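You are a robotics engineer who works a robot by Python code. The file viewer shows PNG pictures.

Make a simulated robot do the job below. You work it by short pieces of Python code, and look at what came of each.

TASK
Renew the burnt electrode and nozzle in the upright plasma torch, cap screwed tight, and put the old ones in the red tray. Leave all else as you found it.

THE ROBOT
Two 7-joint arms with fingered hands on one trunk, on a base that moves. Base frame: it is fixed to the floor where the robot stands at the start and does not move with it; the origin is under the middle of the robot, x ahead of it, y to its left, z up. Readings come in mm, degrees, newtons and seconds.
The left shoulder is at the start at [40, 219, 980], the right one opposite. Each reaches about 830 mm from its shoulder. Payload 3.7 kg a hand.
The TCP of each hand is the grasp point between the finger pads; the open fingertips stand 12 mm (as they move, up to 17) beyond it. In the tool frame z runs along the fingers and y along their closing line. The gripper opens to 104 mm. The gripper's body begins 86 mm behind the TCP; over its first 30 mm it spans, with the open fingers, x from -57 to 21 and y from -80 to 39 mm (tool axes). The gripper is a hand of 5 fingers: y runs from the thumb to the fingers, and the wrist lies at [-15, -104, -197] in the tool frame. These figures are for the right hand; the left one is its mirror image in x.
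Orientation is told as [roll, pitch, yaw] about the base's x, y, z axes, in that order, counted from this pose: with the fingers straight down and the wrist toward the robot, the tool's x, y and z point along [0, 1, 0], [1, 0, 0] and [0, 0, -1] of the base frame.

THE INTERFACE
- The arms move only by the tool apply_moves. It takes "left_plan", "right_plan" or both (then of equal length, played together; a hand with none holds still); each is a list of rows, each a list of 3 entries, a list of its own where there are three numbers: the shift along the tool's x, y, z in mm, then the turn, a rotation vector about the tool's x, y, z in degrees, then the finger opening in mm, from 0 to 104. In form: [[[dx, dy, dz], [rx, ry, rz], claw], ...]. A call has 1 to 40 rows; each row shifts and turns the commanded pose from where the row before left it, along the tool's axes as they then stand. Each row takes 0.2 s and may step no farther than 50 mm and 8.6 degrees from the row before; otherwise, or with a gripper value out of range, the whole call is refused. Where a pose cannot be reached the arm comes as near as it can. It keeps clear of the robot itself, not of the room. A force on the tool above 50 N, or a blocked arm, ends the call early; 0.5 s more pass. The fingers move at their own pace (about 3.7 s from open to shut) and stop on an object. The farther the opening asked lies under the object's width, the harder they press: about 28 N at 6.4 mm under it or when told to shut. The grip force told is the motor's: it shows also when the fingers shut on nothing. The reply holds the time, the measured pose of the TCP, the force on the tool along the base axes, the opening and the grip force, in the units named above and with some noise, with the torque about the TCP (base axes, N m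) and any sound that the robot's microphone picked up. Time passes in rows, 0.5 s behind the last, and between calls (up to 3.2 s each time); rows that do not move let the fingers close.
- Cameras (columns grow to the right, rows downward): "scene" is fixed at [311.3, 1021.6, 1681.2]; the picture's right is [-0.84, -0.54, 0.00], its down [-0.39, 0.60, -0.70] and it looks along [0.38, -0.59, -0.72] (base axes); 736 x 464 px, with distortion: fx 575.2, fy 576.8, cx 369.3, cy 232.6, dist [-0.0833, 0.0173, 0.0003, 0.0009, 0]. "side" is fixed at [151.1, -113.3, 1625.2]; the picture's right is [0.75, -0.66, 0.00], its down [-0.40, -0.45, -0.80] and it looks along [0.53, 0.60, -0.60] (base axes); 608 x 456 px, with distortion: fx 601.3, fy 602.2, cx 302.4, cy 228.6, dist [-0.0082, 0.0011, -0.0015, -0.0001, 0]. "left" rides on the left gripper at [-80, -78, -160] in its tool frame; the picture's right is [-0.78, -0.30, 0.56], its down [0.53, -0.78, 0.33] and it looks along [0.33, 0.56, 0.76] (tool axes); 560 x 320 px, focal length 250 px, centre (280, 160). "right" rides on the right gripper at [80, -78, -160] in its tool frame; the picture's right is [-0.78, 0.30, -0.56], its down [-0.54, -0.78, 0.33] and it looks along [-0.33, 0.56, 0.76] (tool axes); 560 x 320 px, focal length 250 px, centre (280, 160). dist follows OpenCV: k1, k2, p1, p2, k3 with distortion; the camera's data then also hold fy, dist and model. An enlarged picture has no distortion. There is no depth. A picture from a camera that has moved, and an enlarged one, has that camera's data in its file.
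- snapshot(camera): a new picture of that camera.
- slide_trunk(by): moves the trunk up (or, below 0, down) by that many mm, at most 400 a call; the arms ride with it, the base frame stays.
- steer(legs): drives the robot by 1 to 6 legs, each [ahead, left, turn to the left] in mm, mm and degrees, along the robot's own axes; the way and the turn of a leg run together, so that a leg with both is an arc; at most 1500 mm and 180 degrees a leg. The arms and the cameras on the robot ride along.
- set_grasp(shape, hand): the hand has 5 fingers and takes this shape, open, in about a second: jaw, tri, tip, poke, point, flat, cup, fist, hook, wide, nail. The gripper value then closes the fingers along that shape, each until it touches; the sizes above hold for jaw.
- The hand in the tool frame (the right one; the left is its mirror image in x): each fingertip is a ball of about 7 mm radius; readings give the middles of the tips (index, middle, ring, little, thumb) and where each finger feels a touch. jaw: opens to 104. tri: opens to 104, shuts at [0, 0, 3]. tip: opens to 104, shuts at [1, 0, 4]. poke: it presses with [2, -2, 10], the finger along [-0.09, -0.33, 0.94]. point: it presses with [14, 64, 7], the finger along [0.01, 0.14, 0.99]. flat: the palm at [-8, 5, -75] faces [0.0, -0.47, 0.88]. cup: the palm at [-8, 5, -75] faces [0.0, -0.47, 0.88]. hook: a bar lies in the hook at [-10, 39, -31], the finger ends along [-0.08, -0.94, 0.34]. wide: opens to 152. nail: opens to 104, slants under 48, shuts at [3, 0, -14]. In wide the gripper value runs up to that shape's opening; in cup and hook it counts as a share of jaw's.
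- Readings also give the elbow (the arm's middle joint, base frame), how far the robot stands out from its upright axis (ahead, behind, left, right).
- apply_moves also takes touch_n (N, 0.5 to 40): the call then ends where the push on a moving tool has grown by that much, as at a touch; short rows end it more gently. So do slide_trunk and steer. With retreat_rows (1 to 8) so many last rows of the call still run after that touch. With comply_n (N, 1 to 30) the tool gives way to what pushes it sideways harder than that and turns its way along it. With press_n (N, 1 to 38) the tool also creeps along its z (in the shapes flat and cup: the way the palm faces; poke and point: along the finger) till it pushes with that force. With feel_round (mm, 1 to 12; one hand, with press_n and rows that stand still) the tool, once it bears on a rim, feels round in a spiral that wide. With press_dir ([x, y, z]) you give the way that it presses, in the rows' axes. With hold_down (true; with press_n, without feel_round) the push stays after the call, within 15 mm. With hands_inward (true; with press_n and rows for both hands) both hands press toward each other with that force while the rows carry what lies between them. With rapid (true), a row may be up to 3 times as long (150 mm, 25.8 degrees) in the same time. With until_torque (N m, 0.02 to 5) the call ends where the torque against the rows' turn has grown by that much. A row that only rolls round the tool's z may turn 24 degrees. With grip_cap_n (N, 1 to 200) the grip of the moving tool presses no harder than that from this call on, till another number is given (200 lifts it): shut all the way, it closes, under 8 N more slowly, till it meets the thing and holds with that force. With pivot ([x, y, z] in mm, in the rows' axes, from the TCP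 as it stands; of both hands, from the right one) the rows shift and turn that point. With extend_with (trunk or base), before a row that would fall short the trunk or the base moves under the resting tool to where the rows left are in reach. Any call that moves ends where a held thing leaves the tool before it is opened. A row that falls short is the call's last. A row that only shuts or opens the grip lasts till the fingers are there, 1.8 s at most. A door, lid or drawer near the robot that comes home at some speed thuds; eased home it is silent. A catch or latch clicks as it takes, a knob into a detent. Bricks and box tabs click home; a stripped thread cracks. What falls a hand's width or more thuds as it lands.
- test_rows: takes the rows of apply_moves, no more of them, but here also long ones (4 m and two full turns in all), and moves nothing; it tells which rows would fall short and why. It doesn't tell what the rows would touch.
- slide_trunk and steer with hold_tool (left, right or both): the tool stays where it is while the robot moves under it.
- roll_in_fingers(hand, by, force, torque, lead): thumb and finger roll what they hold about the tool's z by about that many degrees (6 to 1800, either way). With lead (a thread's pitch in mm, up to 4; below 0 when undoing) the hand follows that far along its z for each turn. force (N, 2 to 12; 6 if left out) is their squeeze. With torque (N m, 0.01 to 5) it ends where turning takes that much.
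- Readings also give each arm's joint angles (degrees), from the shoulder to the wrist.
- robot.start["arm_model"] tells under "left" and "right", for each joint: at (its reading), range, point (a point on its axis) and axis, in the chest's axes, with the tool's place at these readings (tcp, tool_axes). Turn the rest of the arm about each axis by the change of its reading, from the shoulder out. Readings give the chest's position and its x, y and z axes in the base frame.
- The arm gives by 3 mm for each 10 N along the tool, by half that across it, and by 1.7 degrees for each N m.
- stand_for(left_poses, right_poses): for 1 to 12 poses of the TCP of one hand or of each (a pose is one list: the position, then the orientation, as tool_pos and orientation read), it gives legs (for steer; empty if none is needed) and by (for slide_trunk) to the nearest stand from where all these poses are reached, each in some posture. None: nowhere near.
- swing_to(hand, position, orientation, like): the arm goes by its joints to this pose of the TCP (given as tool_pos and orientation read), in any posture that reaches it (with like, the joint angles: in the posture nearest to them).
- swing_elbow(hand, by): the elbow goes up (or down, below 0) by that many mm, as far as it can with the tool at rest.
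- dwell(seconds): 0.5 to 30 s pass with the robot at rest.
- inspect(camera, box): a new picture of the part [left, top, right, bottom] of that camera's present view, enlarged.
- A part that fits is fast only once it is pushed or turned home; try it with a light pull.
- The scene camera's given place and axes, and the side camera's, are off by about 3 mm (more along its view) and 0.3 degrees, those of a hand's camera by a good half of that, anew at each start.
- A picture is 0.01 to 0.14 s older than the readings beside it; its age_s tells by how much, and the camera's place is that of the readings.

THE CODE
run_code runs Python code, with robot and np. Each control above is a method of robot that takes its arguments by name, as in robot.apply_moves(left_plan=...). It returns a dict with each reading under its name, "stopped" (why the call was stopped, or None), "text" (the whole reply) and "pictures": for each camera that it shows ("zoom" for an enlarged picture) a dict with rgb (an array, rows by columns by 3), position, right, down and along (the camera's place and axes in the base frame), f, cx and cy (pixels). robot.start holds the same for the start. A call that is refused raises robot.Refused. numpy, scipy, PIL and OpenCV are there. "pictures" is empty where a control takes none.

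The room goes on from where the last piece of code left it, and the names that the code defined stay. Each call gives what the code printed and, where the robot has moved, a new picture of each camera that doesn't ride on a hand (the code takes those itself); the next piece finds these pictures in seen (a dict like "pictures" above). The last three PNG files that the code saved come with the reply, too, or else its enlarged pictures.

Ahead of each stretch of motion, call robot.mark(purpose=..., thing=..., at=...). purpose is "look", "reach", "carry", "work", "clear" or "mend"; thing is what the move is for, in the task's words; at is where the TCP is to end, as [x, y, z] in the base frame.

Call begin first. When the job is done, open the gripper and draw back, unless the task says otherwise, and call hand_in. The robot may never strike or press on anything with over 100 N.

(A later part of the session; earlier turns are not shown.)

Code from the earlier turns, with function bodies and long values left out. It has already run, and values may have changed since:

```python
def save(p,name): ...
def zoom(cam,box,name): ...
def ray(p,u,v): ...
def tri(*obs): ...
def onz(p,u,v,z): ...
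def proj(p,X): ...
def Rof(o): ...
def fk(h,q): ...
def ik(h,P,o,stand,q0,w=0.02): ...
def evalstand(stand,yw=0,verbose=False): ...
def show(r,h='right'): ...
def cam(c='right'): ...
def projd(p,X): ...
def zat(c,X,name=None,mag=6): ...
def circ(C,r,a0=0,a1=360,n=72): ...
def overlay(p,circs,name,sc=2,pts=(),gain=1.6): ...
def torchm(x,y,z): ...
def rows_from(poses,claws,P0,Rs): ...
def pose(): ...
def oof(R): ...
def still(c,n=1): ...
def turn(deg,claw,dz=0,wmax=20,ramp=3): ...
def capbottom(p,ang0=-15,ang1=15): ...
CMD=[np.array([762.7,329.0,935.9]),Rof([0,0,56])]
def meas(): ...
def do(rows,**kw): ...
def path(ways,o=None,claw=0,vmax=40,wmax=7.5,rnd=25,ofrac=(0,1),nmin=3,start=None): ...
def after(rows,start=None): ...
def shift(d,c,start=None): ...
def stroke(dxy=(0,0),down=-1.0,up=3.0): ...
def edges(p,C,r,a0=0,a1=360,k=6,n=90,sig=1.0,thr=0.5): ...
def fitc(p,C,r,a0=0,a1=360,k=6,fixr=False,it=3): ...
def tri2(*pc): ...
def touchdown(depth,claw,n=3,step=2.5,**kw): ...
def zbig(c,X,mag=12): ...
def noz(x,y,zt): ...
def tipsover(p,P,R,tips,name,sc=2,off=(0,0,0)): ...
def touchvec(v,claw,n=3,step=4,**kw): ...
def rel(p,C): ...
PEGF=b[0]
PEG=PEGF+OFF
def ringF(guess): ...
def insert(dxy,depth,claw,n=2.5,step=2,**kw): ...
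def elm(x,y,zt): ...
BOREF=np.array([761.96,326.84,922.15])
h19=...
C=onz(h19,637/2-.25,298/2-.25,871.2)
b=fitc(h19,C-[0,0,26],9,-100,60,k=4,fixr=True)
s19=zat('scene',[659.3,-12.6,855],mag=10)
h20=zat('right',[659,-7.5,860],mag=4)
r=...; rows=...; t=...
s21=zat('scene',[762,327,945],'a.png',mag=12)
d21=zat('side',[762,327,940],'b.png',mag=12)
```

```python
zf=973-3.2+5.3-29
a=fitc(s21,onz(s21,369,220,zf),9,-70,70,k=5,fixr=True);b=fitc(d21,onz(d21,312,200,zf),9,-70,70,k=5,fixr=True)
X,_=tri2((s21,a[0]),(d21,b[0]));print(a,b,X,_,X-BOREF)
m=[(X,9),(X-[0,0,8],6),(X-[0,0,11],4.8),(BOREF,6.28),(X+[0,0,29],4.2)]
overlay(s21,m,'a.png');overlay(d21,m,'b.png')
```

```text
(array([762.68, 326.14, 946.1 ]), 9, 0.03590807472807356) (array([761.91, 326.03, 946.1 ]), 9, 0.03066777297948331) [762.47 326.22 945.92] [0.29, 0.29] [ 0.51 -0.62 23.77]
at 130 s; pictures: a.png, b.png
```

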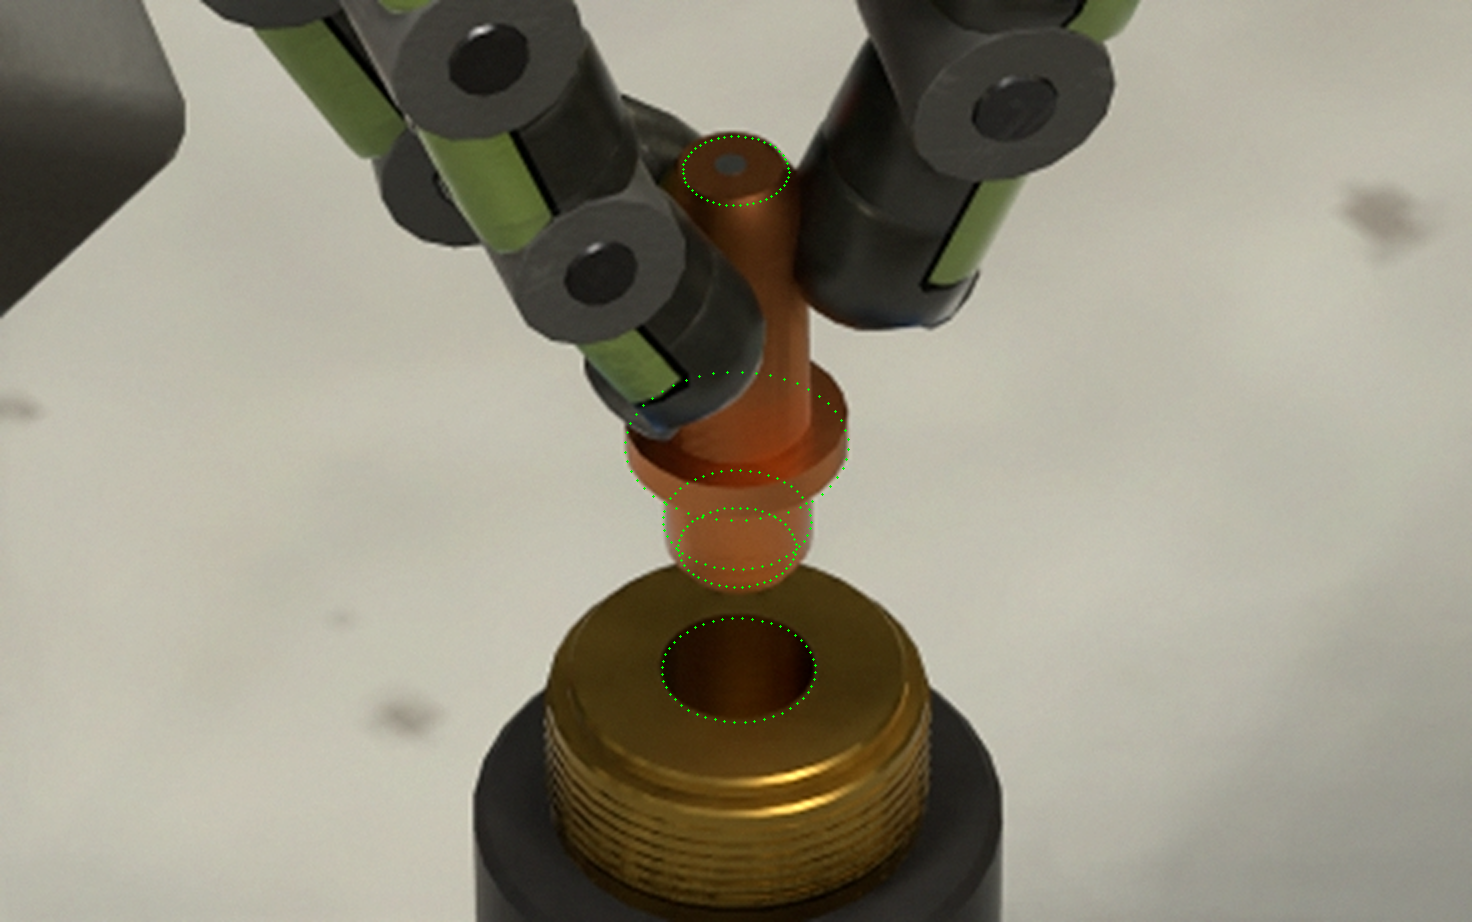

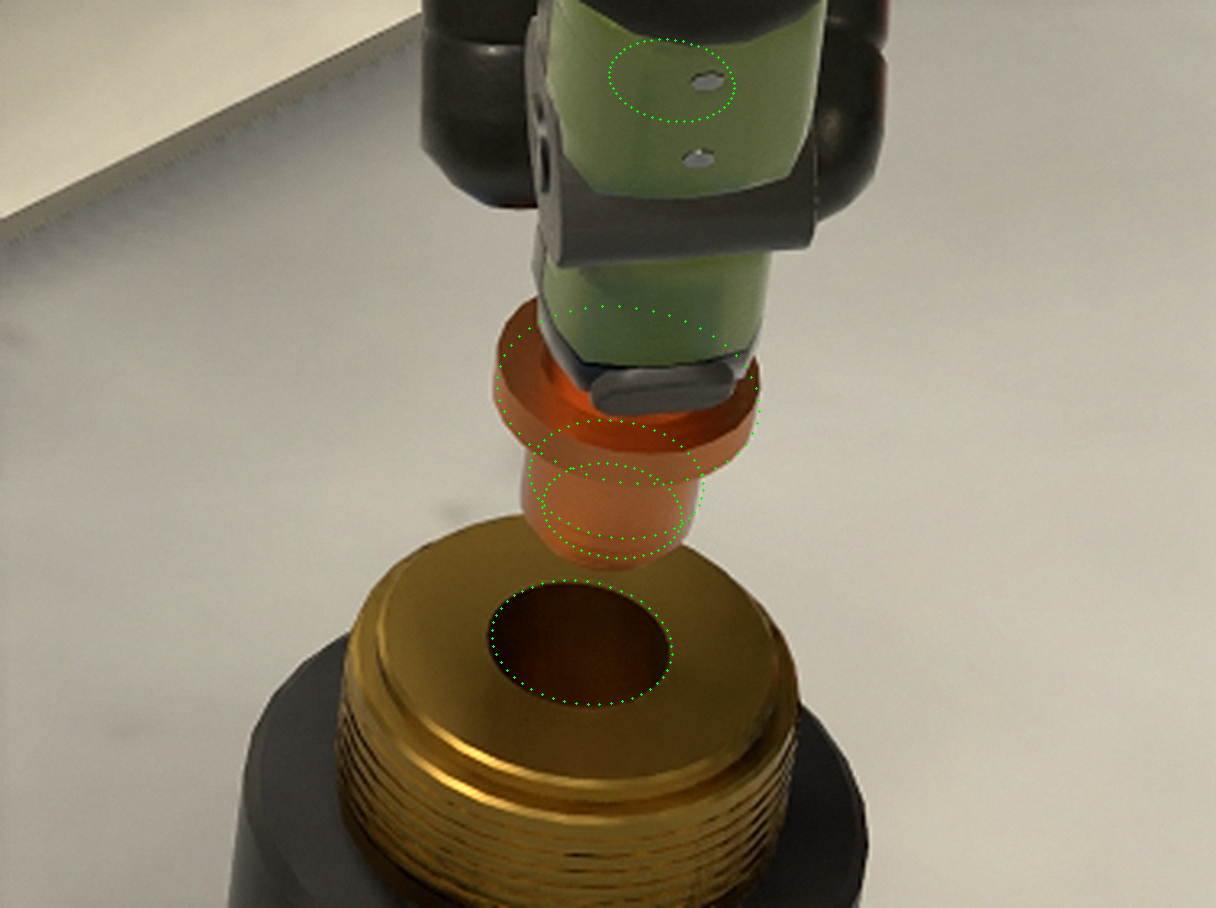

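```python
r=insert([-0.3,0.4],27,0,n=2.5,step=2.5)
def elF():
    zf=meas()[0][2]-3.2+5.3-29
    s=zat('scene',[762,327,935],mag=12);d=zat('side',[762,327,935],mag=12)
    a=fitc(s,[762,326.8,zf],9,-70,70,k=8,fixr=True);b=fitc(d,[761.5,326.8,zf],9,-70,70,k=8,fixr=True)
    X,_=tri2((s,a[0]),(d,b[0]));print(X,_,X-BOREF)
    m=[(X,9),(BOREF,9),(X+[0,0,29],4.2)];overlay(s,m,'a.png');overlay(d,m,'b.png');return X
X=elF()
```

```text
time: 133.2 | tool_pos: [760.2, 328.2, 948.5] | orientation: [0.0, 0.1, 39.9] | wrist_force: [-0.5, -0.1, -0.6] | torque: [0.04, -0.01, -0.01] | finger_gap: 4.0 | grip_force: 7.9 | fingertips: [[9.0, 8.4, 3.2], [-10.2, 8.7, 4.1], [-24.9, -3.9, -66.1], [-37.4, -4.8, -70.2], [0.1, -8.7, 3.5]] | touch: [[4.2, 5.4, 3.9], [-5.9, 5.8, 3.2], -, -, [-0.3, -3.6, 2.6]] | joint angles: [115.5, 31.5, -89.8, 105.7, -87.6, 67.1, -140.9] | right joints allow a turn about the tool's z of: [150.0, -20.0] | stopped in row 12 (right hand): the force on the tool changed by as much as was asked; the commanded pose now lies on the row's line, as far along as the tool got
   pose [760.67 328.87 947.59] [ 0.18  0.12 39.87] stopped stopped in row 12 (right hand): the force on the tool changed by as much as was asked; the commanded pose now lies on the row's line, as far along as the tool got
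   cmd [760.43 328.54 948.04] [ 0.09  0.11 39.89] meas-cmd [0. 0. 0.]
[762.11 326.25 922.36] [0.3, 0.3] [ 0.15 -0.59  0.21]
at 133 s; pictures: scene, side, a.png, b.png
```

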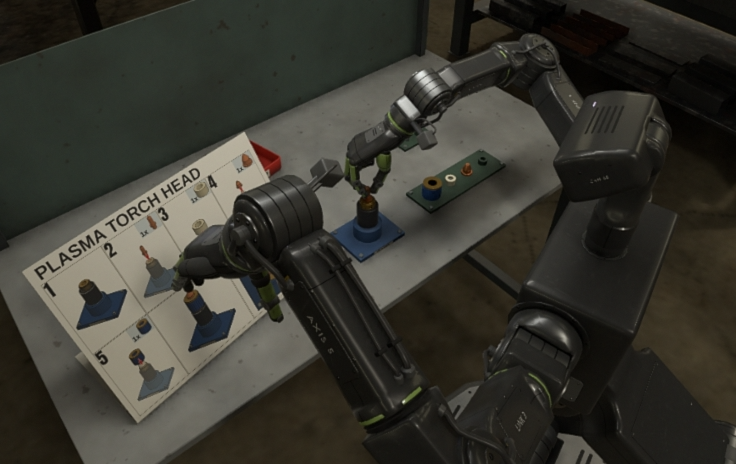

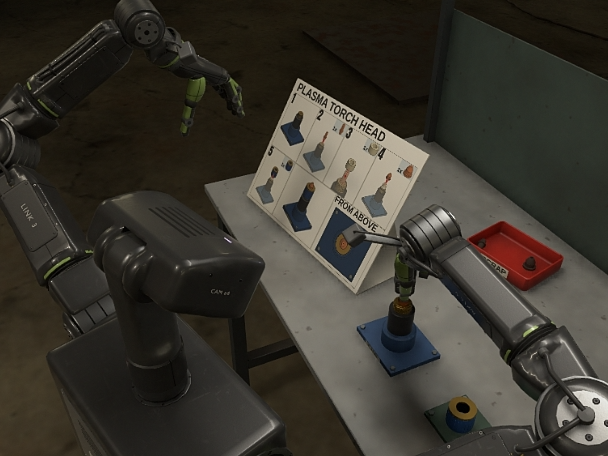

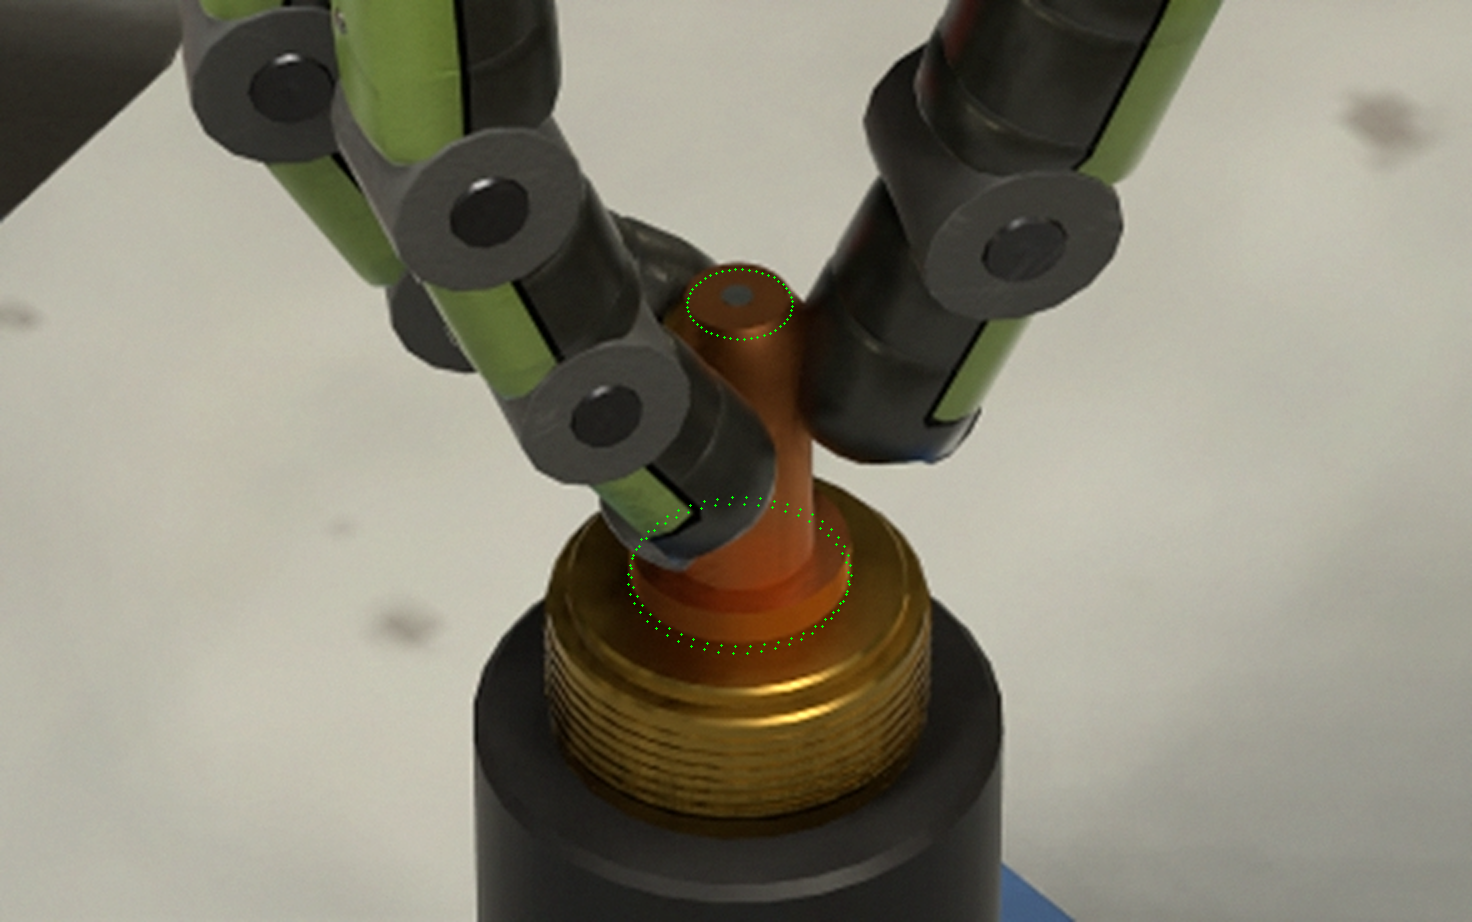

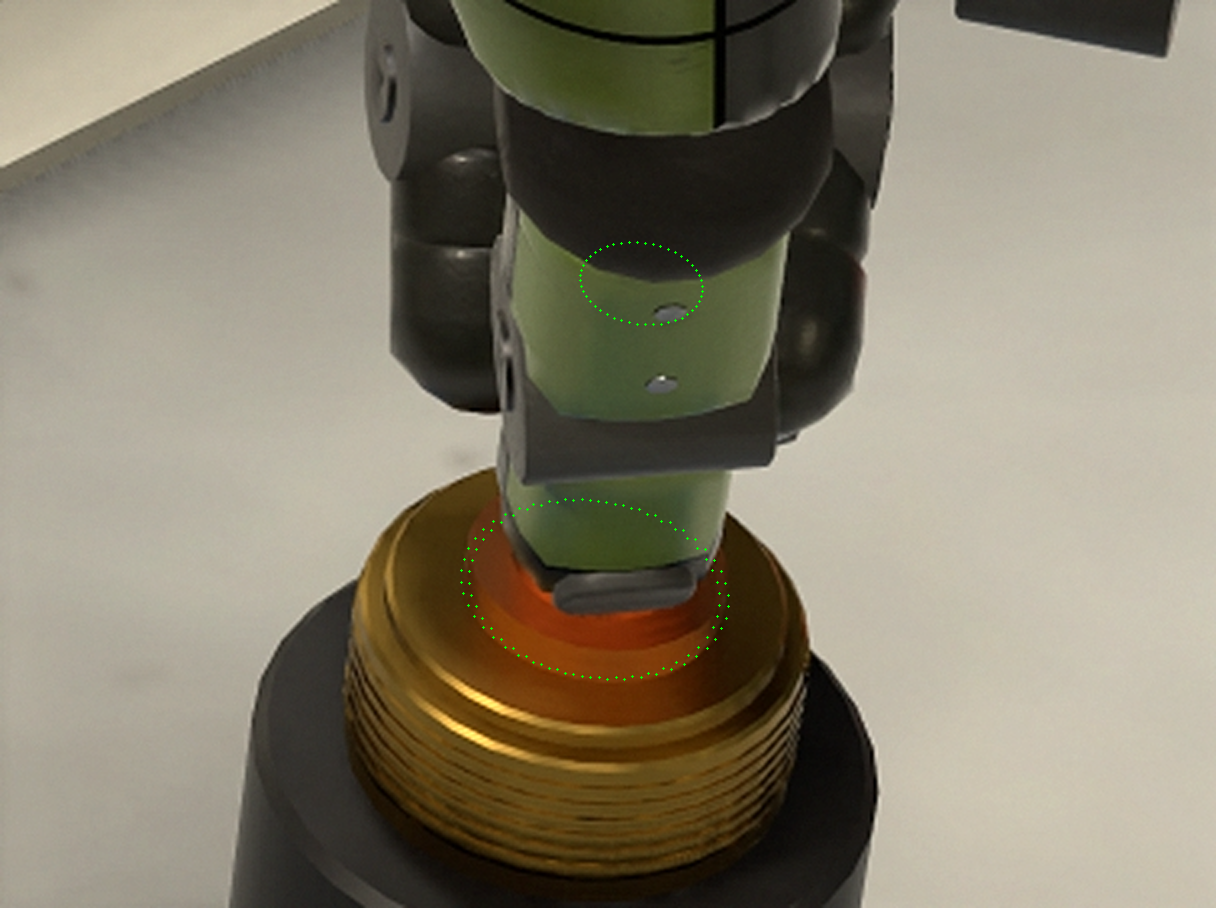

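```python
robot.mark(purpose='clear',thing='new electrode',at=[760,329,990])
r=do(still(20))
robot.mark(purpose='reach',thing='swirl ring',at=[690,97,842])
rows=shift([0,0,5],34)+shift([0,0,12],34)
rows+=path([[CMD[0][0],CMD[0][1],1000],[690.8,98.4,945],[690.8,98.4,846]],[0,0,15],claw=34,rnd=[17,45],ofrac=(0.08,0.8),start=after(rows))
r=do(rows)
s22=zat('scene',[762,327,935],mag=12);d22=zat('side',[762,327,935],mag=12)
a=fitc(s22,[762,326.8,951.3],4.2,k=6);b=fitc(d22,[761.5,326.8,951.3],4.2,k=6);ELTOP,_=tri2((s22,a[0]),(d22,b[0]));print(a,b,ELTOP,_)
overlay(s22,elm(*ELTOP),'c.png')
s23=zat('scene',PEGF,'a.png',mag=10);h23=zat('right',PEG,mag=4)
a=fitc(h23,[691.2,97.3,843.4],6.27,k=14,fixr=True,it=4);print(a,rel(h23,a[0]));overlay(h23,[a[:2],(a[0],11.95)],'b.png',gain=2)
```

```text
time: 134.5 | tool_pos: [759.9, 328.6, 948.8] | orientation: [0.0, 0.1, 39.9] | wrist_force: [0.8, 0.1, -0.6] | mean force: [-0.18, -0.1, -0.1] | torque: [0.01, 0.0, -0.01] | finger_gap: 20.7 | grip_force: 0.0 | fingertips: [[8.8, 16.6, 3.5], [-9.1, 17.9, 3.6], [-24.8, -6.6, -56.8], [-35.8, -8.7, -63.3], [-0.2, -17.5, 3.7]] | joint angles: [115.5, 31.5, -89.7, 105.7, -87.6, 67.2, -140.8] | right joints allow a turn about the tool's z of: [150.0, -20.0]
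   pose [760.44 329.2  947.83] [ 0.16  0.1  39.89] stopped None
   cmd [760.4  330.4  948.04] [ 0.  0. 40.] meas-cmd [-0.23 -1.5   0.27]
time: 138.3 | tool_pos: [687.6, 95.7, 845.3] | orientation: [0.2, 0.4, 14.8] | wrist_force: [0.0, -0.3, -0.1] | torque: [0.0, -0.03, -0.01] | finger_gap: 34.5 | grip_force: 0.0 | fingertips: [[8.1, 24.4, 4.3], [-9.3, 24.0, 4.6], [-24.7, -6.3, -55.0], [-36.6, -7.8, -62.1], [-0.3, -25.2, 3.4]] | joint angles: [109.4, 78.4, -95.6, 136.9, -103.6, 70.2, -132.6] | right joints allow a turn about the tool's z of: [320.0, -20.0]
   pose [689.2   95.09 847.1 ] [ 0.16  0.36 14.83] stopped None
   cmd [690.8  98.4 846. ] [ 0.  0. 15.] meas-cmd [-2.4 -3.   0.2]
(array([761.98, 326.36, 951.3 ]), np.float64(4.197696152301249), 0.01674344991850507) (array([761.28, 326.31, 951.3 ]), np.float64(4.19581070390009), 0.011539526959173152) [761.77 326.46 951.17] [0.27, 0.27]
(array([693.01,  95.81, 843.4 ]), 6.27, 0.040326499799038906) [-0.29  3.9   3.67]
at 138 s; pictures: scene, side, c.png, a.png, b.png
```

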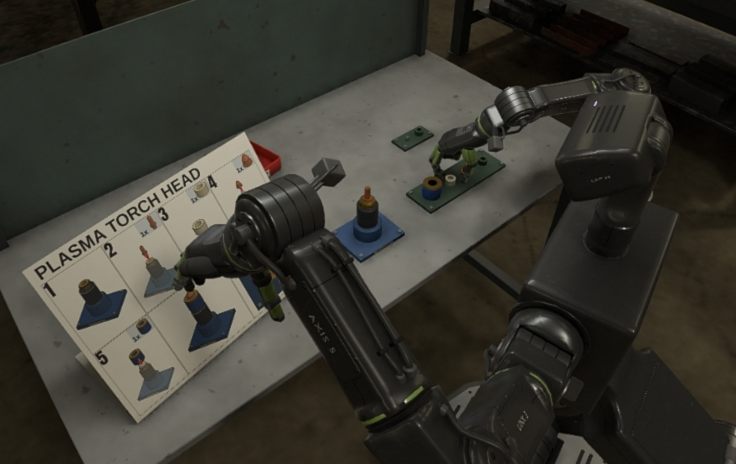

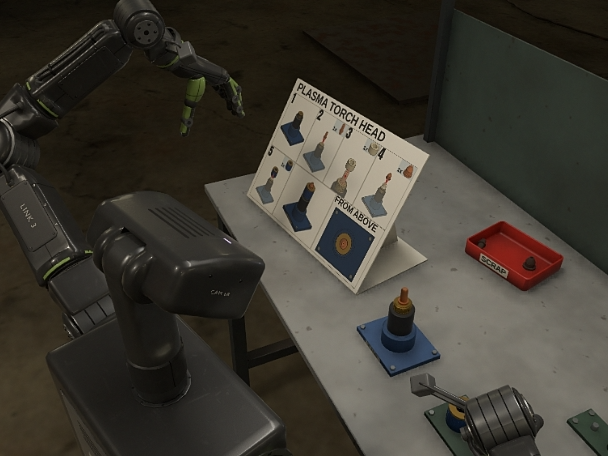

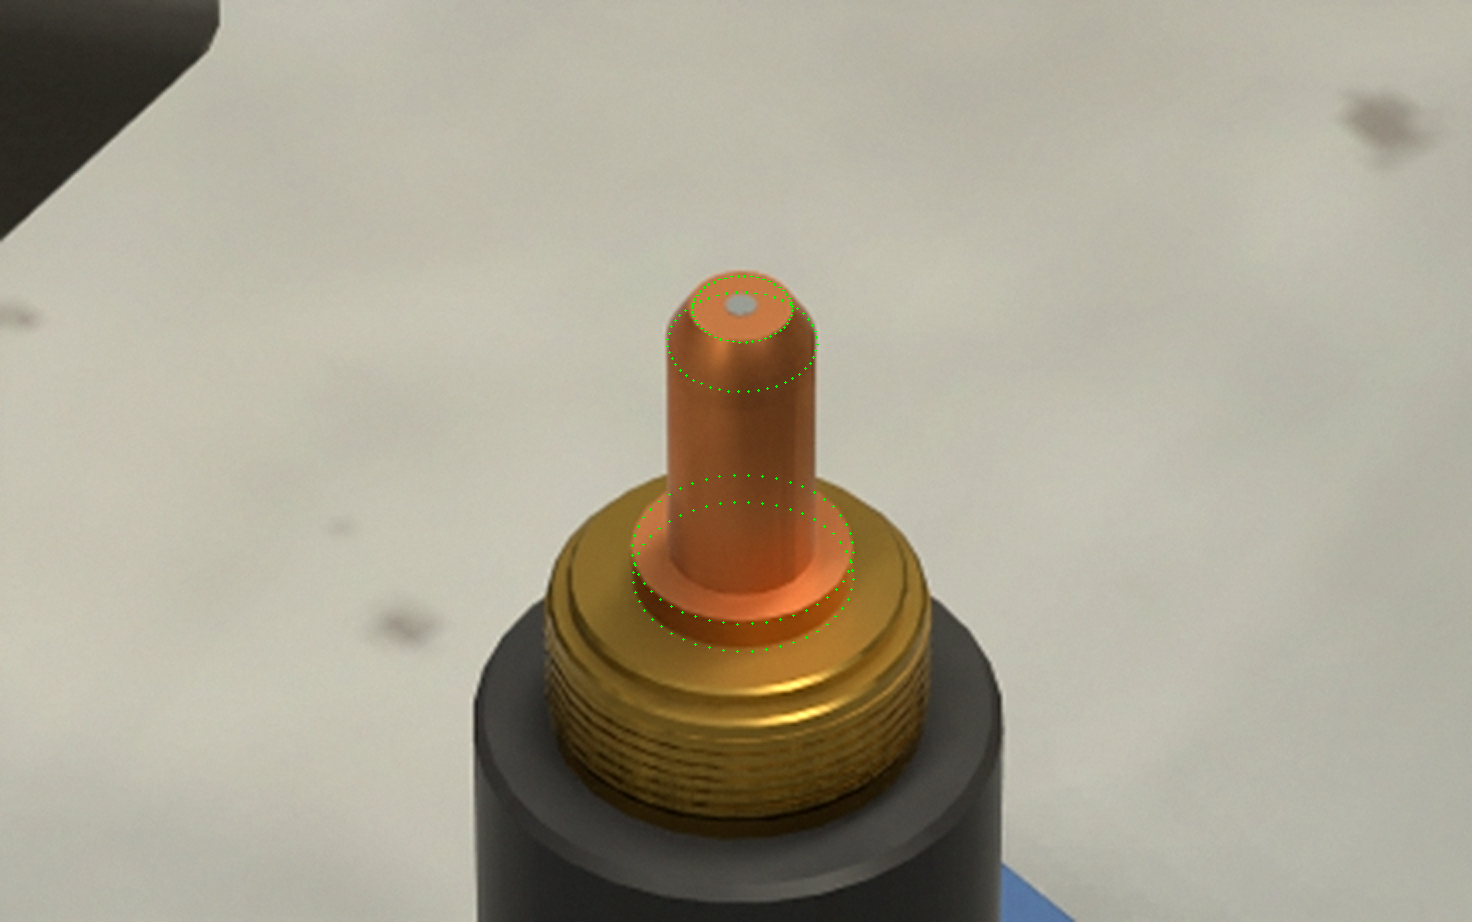

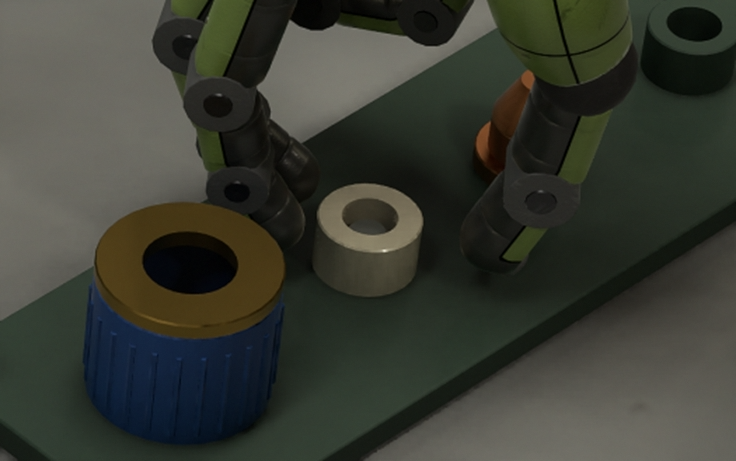

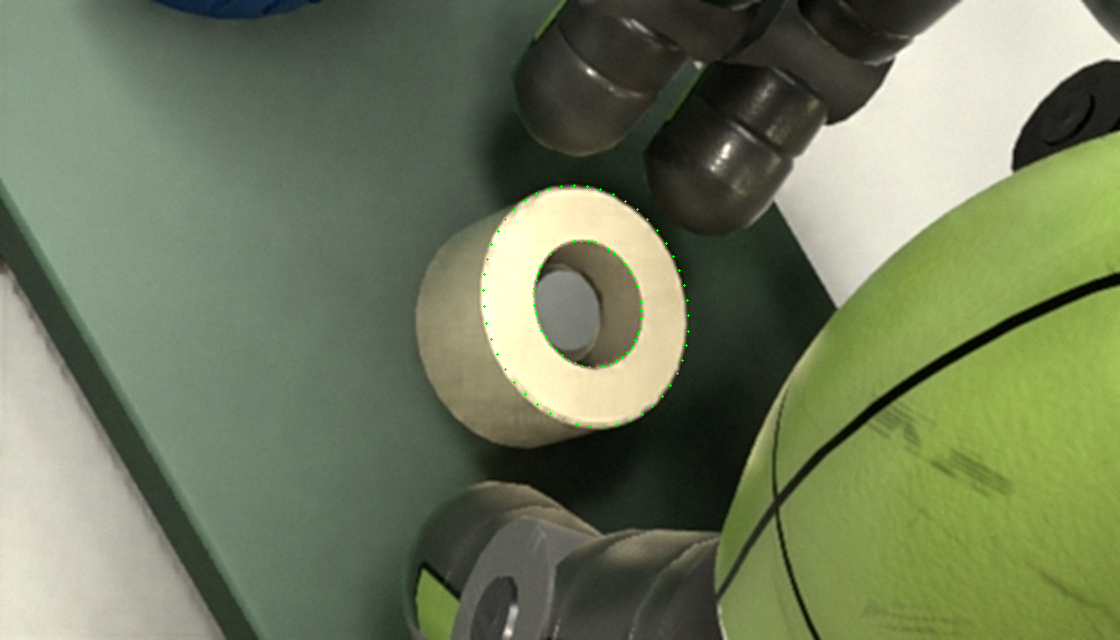

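```python
r=do([[[-0.2,0.8,2.5],[0,0,0],34],[[-0.1,0.5,2.0],[0,0,0],34]])
h23=zat('right',PEG,mag=4)
dz=pose()[0][2]-meas()[0][2]
a=fitc(h23,[691.8,97,843.4+dz],6.27,k=14,fixr=True,it=4);e=rel(h23,a[0]);print(a,e)
if abs(e[0])<1.3 and abs(e[1]-1.3)<1.6 and e[2]<-0.3:
    r=do(still(10),grip_cap_n=10)
    h23=zat('right',PEG,mag=4);a=fitc(h23,a[0],6.27,k=14,fixr=True,it=4);e=rel(h23,a[0]);print(a,e)
overlay(h23,[a[:2],(a[0],11.95),(a[0]-[0,0,14],11.95)],'b.png',gain=2);s23=zat('scene',PEGF,'a.png',mag=10)
```

```text
time: 139.0 | tool_pos: [691.0, 96.2, 842.2] | orientation: [0.1, 0.4, 14.8] | wrist_force: [-0.7, 0.1, -0.3] | torque: [0.05, 0.01, 0.02] | finger_gap: 34.5 | grip_force: 0.0 | fingertips: [[8.1, 24.4, 4.3], [-9.3, 24.0, 4.6], [-24.7, -6.3, -55.0], [-36.6, -7.8, -62.1], [-0.3, -25.2, 3.4]] | joint angles: [108.6, 77.8, -96.0, 136.6, -104.7, 69.5, -132.2] | right joints allow a turn about the tool's z of: [320.0, -20.0]
   pose [691.19  97.96 840.64] [ 0.25  0.38 14.85] stopped None
   cmd [692.13  98.45 841.5 ] [ 0.  0. 15.] meas-cmd [-1.04 -1.37 -0.08]
(array([691.38,  97.49, 842.62]), 6.27, 0.018259764168357062) [-0.5   0.05 -1.98]
time: 140.1 | tool_pos: [690.9, 96.2, 842.3] | orientation: [0.2, 0.4, 14.8] | wrist_force: [-0.4, -0.4, -0.1] | mean force: [-0.05, 0.07, -0.11] | torque: [-0.01, -0.04, 0.01] | finger_gap: 18.2 | grip_force: 8.9 | fingertips: [[7.8, 16.0, 3.9], [-8.8, 15.9, 4.4], [-25.0, -7.4, -59.7], [-35.6, -7.2, -67.6], [0.2, -16.4, 2.9]] | touch: [[5.5, 10.8, 3.8], [-5.7, 12.1, 3.8], -, -, [0.4, -9.4, 3.0]] | joint angles: [108.6, 77.9, -95.9, 136.6, -104.7, 69.5, -132.1] | right joints allow a turn about the tool's z of: [320.0, -20.0]
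   pose [691.13  97.93 840.74] [ 0.27  0.36 14.84] stopped None
   cmd [692.13  98.45 841.5 ] [ 0.  0. 15.] meas-cmd [-1.12 -1.38  0.02]
(array([692.93,  98.29, 842.62]), 6.27, 0.03526987328278608) [-0.1   1.82 -1.89]
at 140 s; pictures: scene, side, b.png, a.png
```

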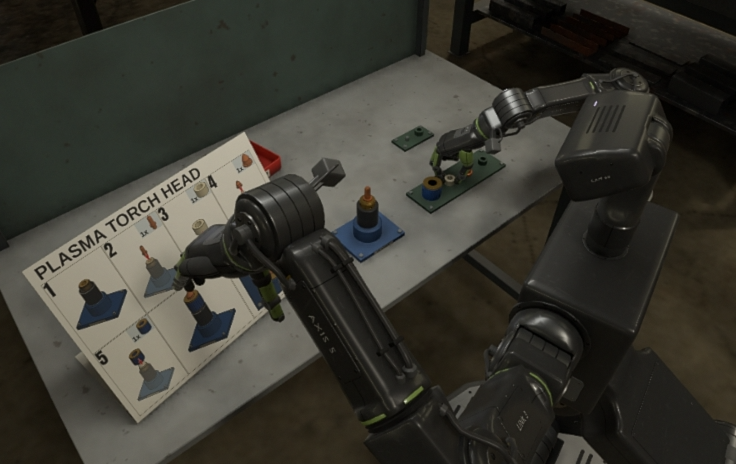

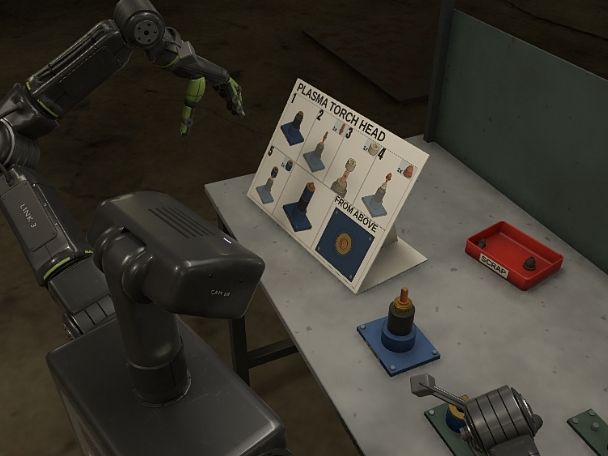

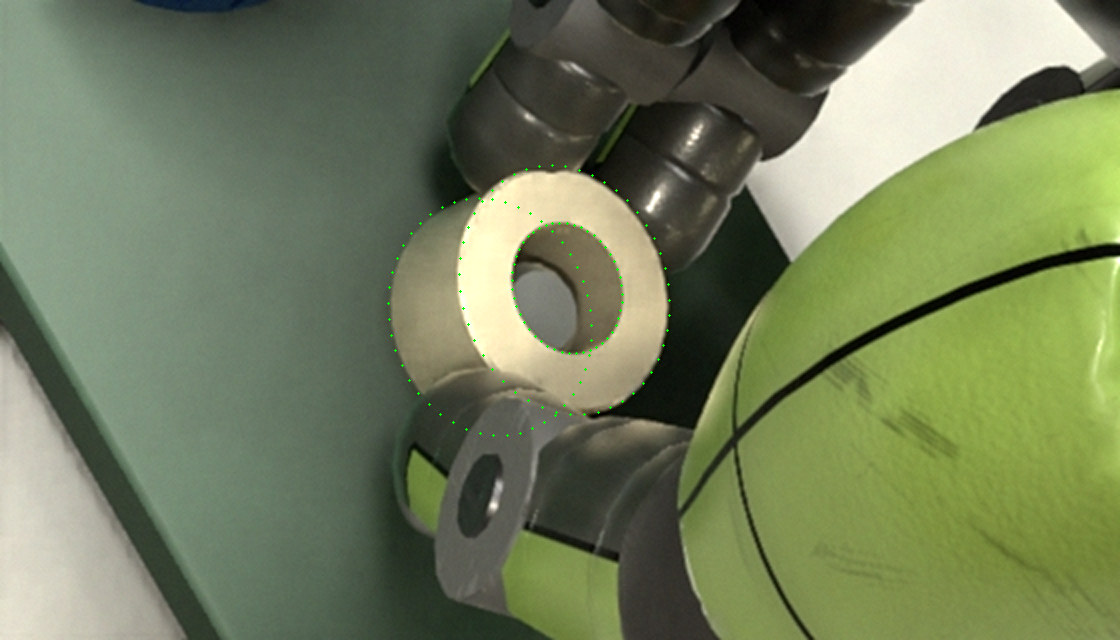

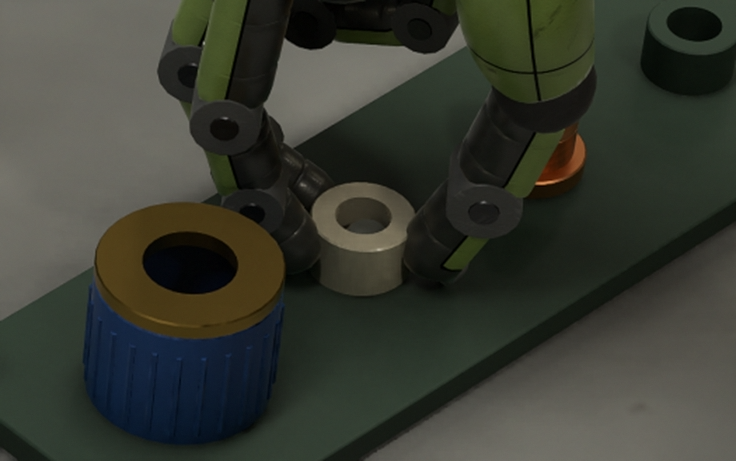

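```python
robot.mark(purpose='carry',thing='swirl ring',at=[762,329,940])
rows=[[[0,0,-d],[0,0,0],10] for d in (2,4,6,9)]
rows+=path([[692,98.5,945],[762.2,330.6,1015],[762.2,330.6,974]],[0,0,40],claw=10,ofrac=(0.2,0.92),rnd=[35,20],start=after(rows))
r=do(rows)
def ringX(guess=(762,326.5)):
    zb=meas()[0][2]-3.2-11.8
    s=zat('scene',[762,327,zb],mag=12);d=zat('side',[762,327,zb],mag=12)
    a=fitc(s,[*guess,zb],11.95,-35,75,k=14,fixr=True,it=4);b=fitc(d,[*guess,zb],11.95,-95,95,k=14,fixr=True,it=4)
    t=fitc(s,a[0]+[0,0,13.7],6.28,k=8,fixr=True)
    X,_=tri2((s,a[0]),(d,b[0]));print('bottom',X,_,'scene',a,'side',b,'top',t,'\n offset',X-ELTOP)
    overlay(s,[a[:2],t[:2]],'a.png');overlay(d,[b[:2]],'b.png');return X
X=ringX();h24=zat('right',[762,330,965],'c.png',mag=4)
```

```text
time: 144.6 | tool_pos: [762.4, 328.8, 973.1] | orientation: [-0.1, 0.0, 39.6] | wrist_force: [0.8, -1.0, 0.1] | torque: [0.02, -0.01, 0.04] | finger_gap: 16.7 | grip_force: 7.8 | fingertips: [[9.4, 15.9, 4.1], [-9.1, 16.2, 3.4], [-25.2, -3.5, -65.8], [-36.5, -6.7, -70.8], [0.2, -16.4, 2.9]] | touch: [[5.6, 10.3, 3.5], [-7.1, 12.1, 4.3], -, -, [-1.0, -9.4, 1.8]] | joint angles: [116.9, 30.7, -87.3, 102.7, -85.3, 70.2, -142.8] | right joints allow a turn about the tool's z of: [140.0, -20.0]
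   pose [762.94 328.26 973.24] [ 0.04 -0.   39.69] stopped None
   cmd [762.2 330.6 974. ] [ 0.  0. 40.] meas-cmd [ 0.47 -2.07 -0.83]
bottom [763.7  325.29 958.21] [0.23, 0.23] scene (array([763.98, 325.04, 958.17]), 11.95, 0.043751026460101095) side (array([763.42, 325.26, 958.17]), 11.95, 0.10622467720342321) top (array([763.39, 325.32, 971.87]), 6.28, 0.032943429442661376) 
 offset [ 1.93 -1.17  7.05]
at 145 s; pictures: scene, side, a.png, b.png, c.png
```

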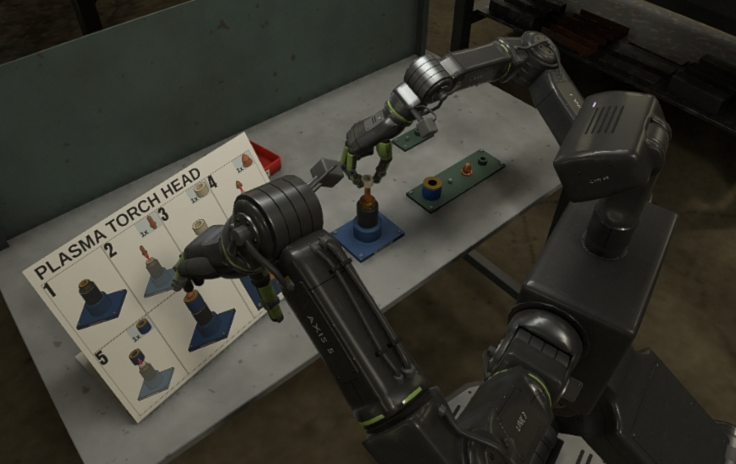

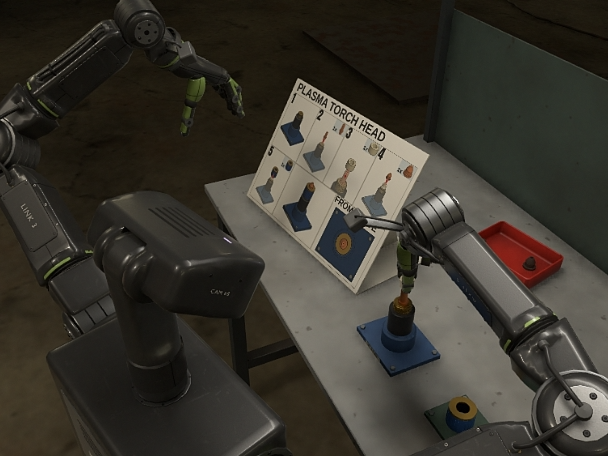

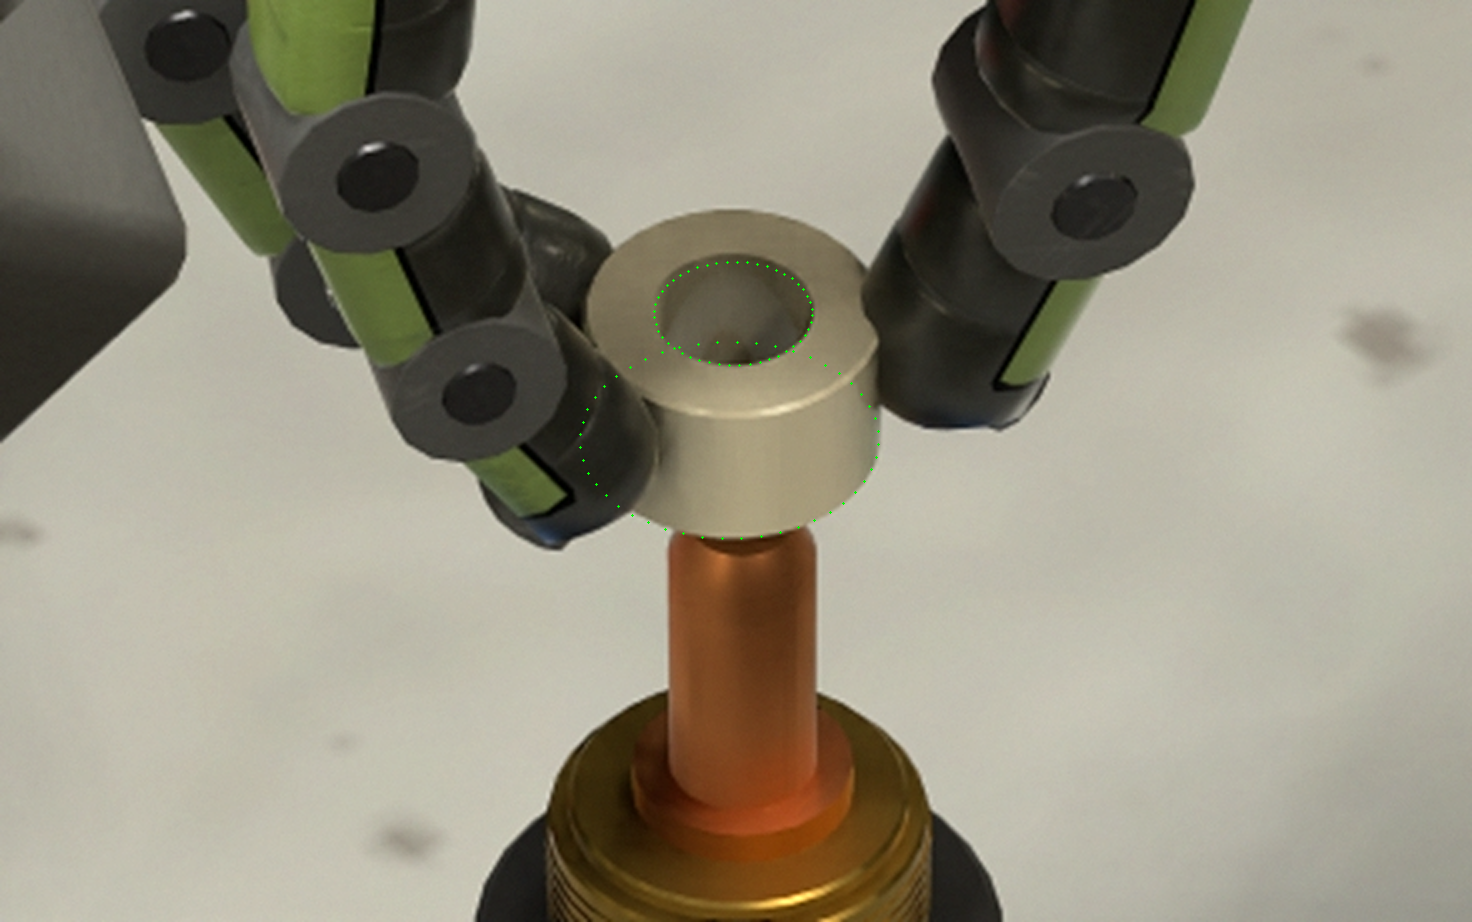

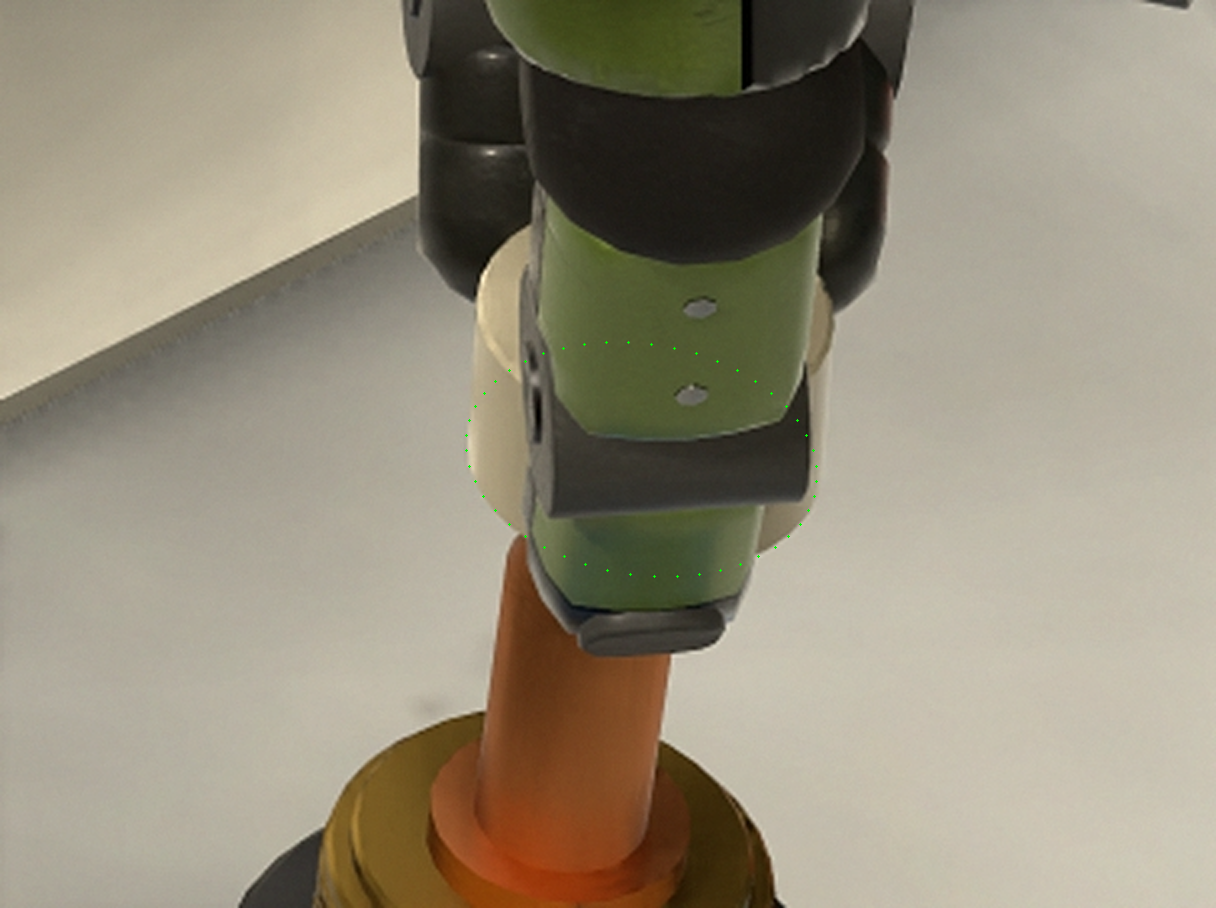

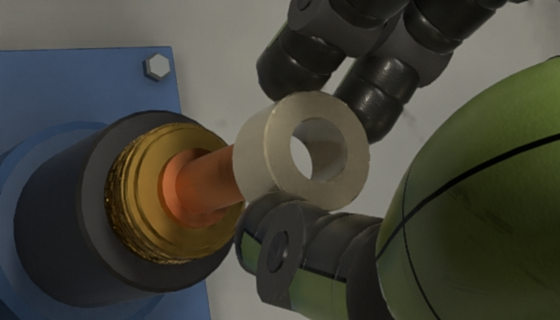

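```python
r=insert([-1.3,1.0],37,10,n=3,step=2.5)
X=ringX()
```

```text
time: 148.5 | tool_pos: [760.1, 329.4, 939.5] | orientation: [0.0, -0.1, 39.8] | wrist_force: [0.6, -0.2, 1.1] | torque: [0.03, 0.0, 0.03] | finger_gap: 18.8 | grip_force: 8.7 | fingertips: [[9.4, 15.9, 4.1], [-9.1, 16.2, 3.4], [-25.2, -3.5, -65.8], [-36.5, -6.7, -70.8], [1.1, -15.5, 3.1]] | touch: [[6.2, 10.7, 4.2], [-6.3, 11.7, 2.8], -, -, [0.8, -9.7, 2.8]] | joint angles: [114.5, 31.5, -90.0, 106.6, -89.3, 66.7, -139.8] | right joints allow a turn about the tool's z of: [150.0, -20.0] | stopped in row 16 (right hand): the force on the tool changed by as much as was asked; the commanded pose now lies on the row's line, as far along as the tool got
   pose [760.61 329.47 939.32] [ 0.02 -0.1  39.73] stopped stopped in row 16 (right hand): the force on the tool changed by as much as was asked; the commanded pose now lies on the row's line, as far along as the tool got
   cmd [760.36 329.43 939.41] [ 0.01 -0.1  39.77] meas-cmd [0. 0. 0.]
bottom [761.33 326.73 925.36] [0.32, 0.32] scene (array([762.25, 325.6 , 924.41]), 11.95, 0.03433985994347566) side (array([761.72, 327.25, 924.41]), 11.95, 0.051548026231960975) top (array([762.25, 325.64, 938.11]), 6.28, 0.05118370629510416) 
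 offset [ -0.44   0.27 -25.81]
at 148 s; pictures: scene, side, a.png, b.png
```

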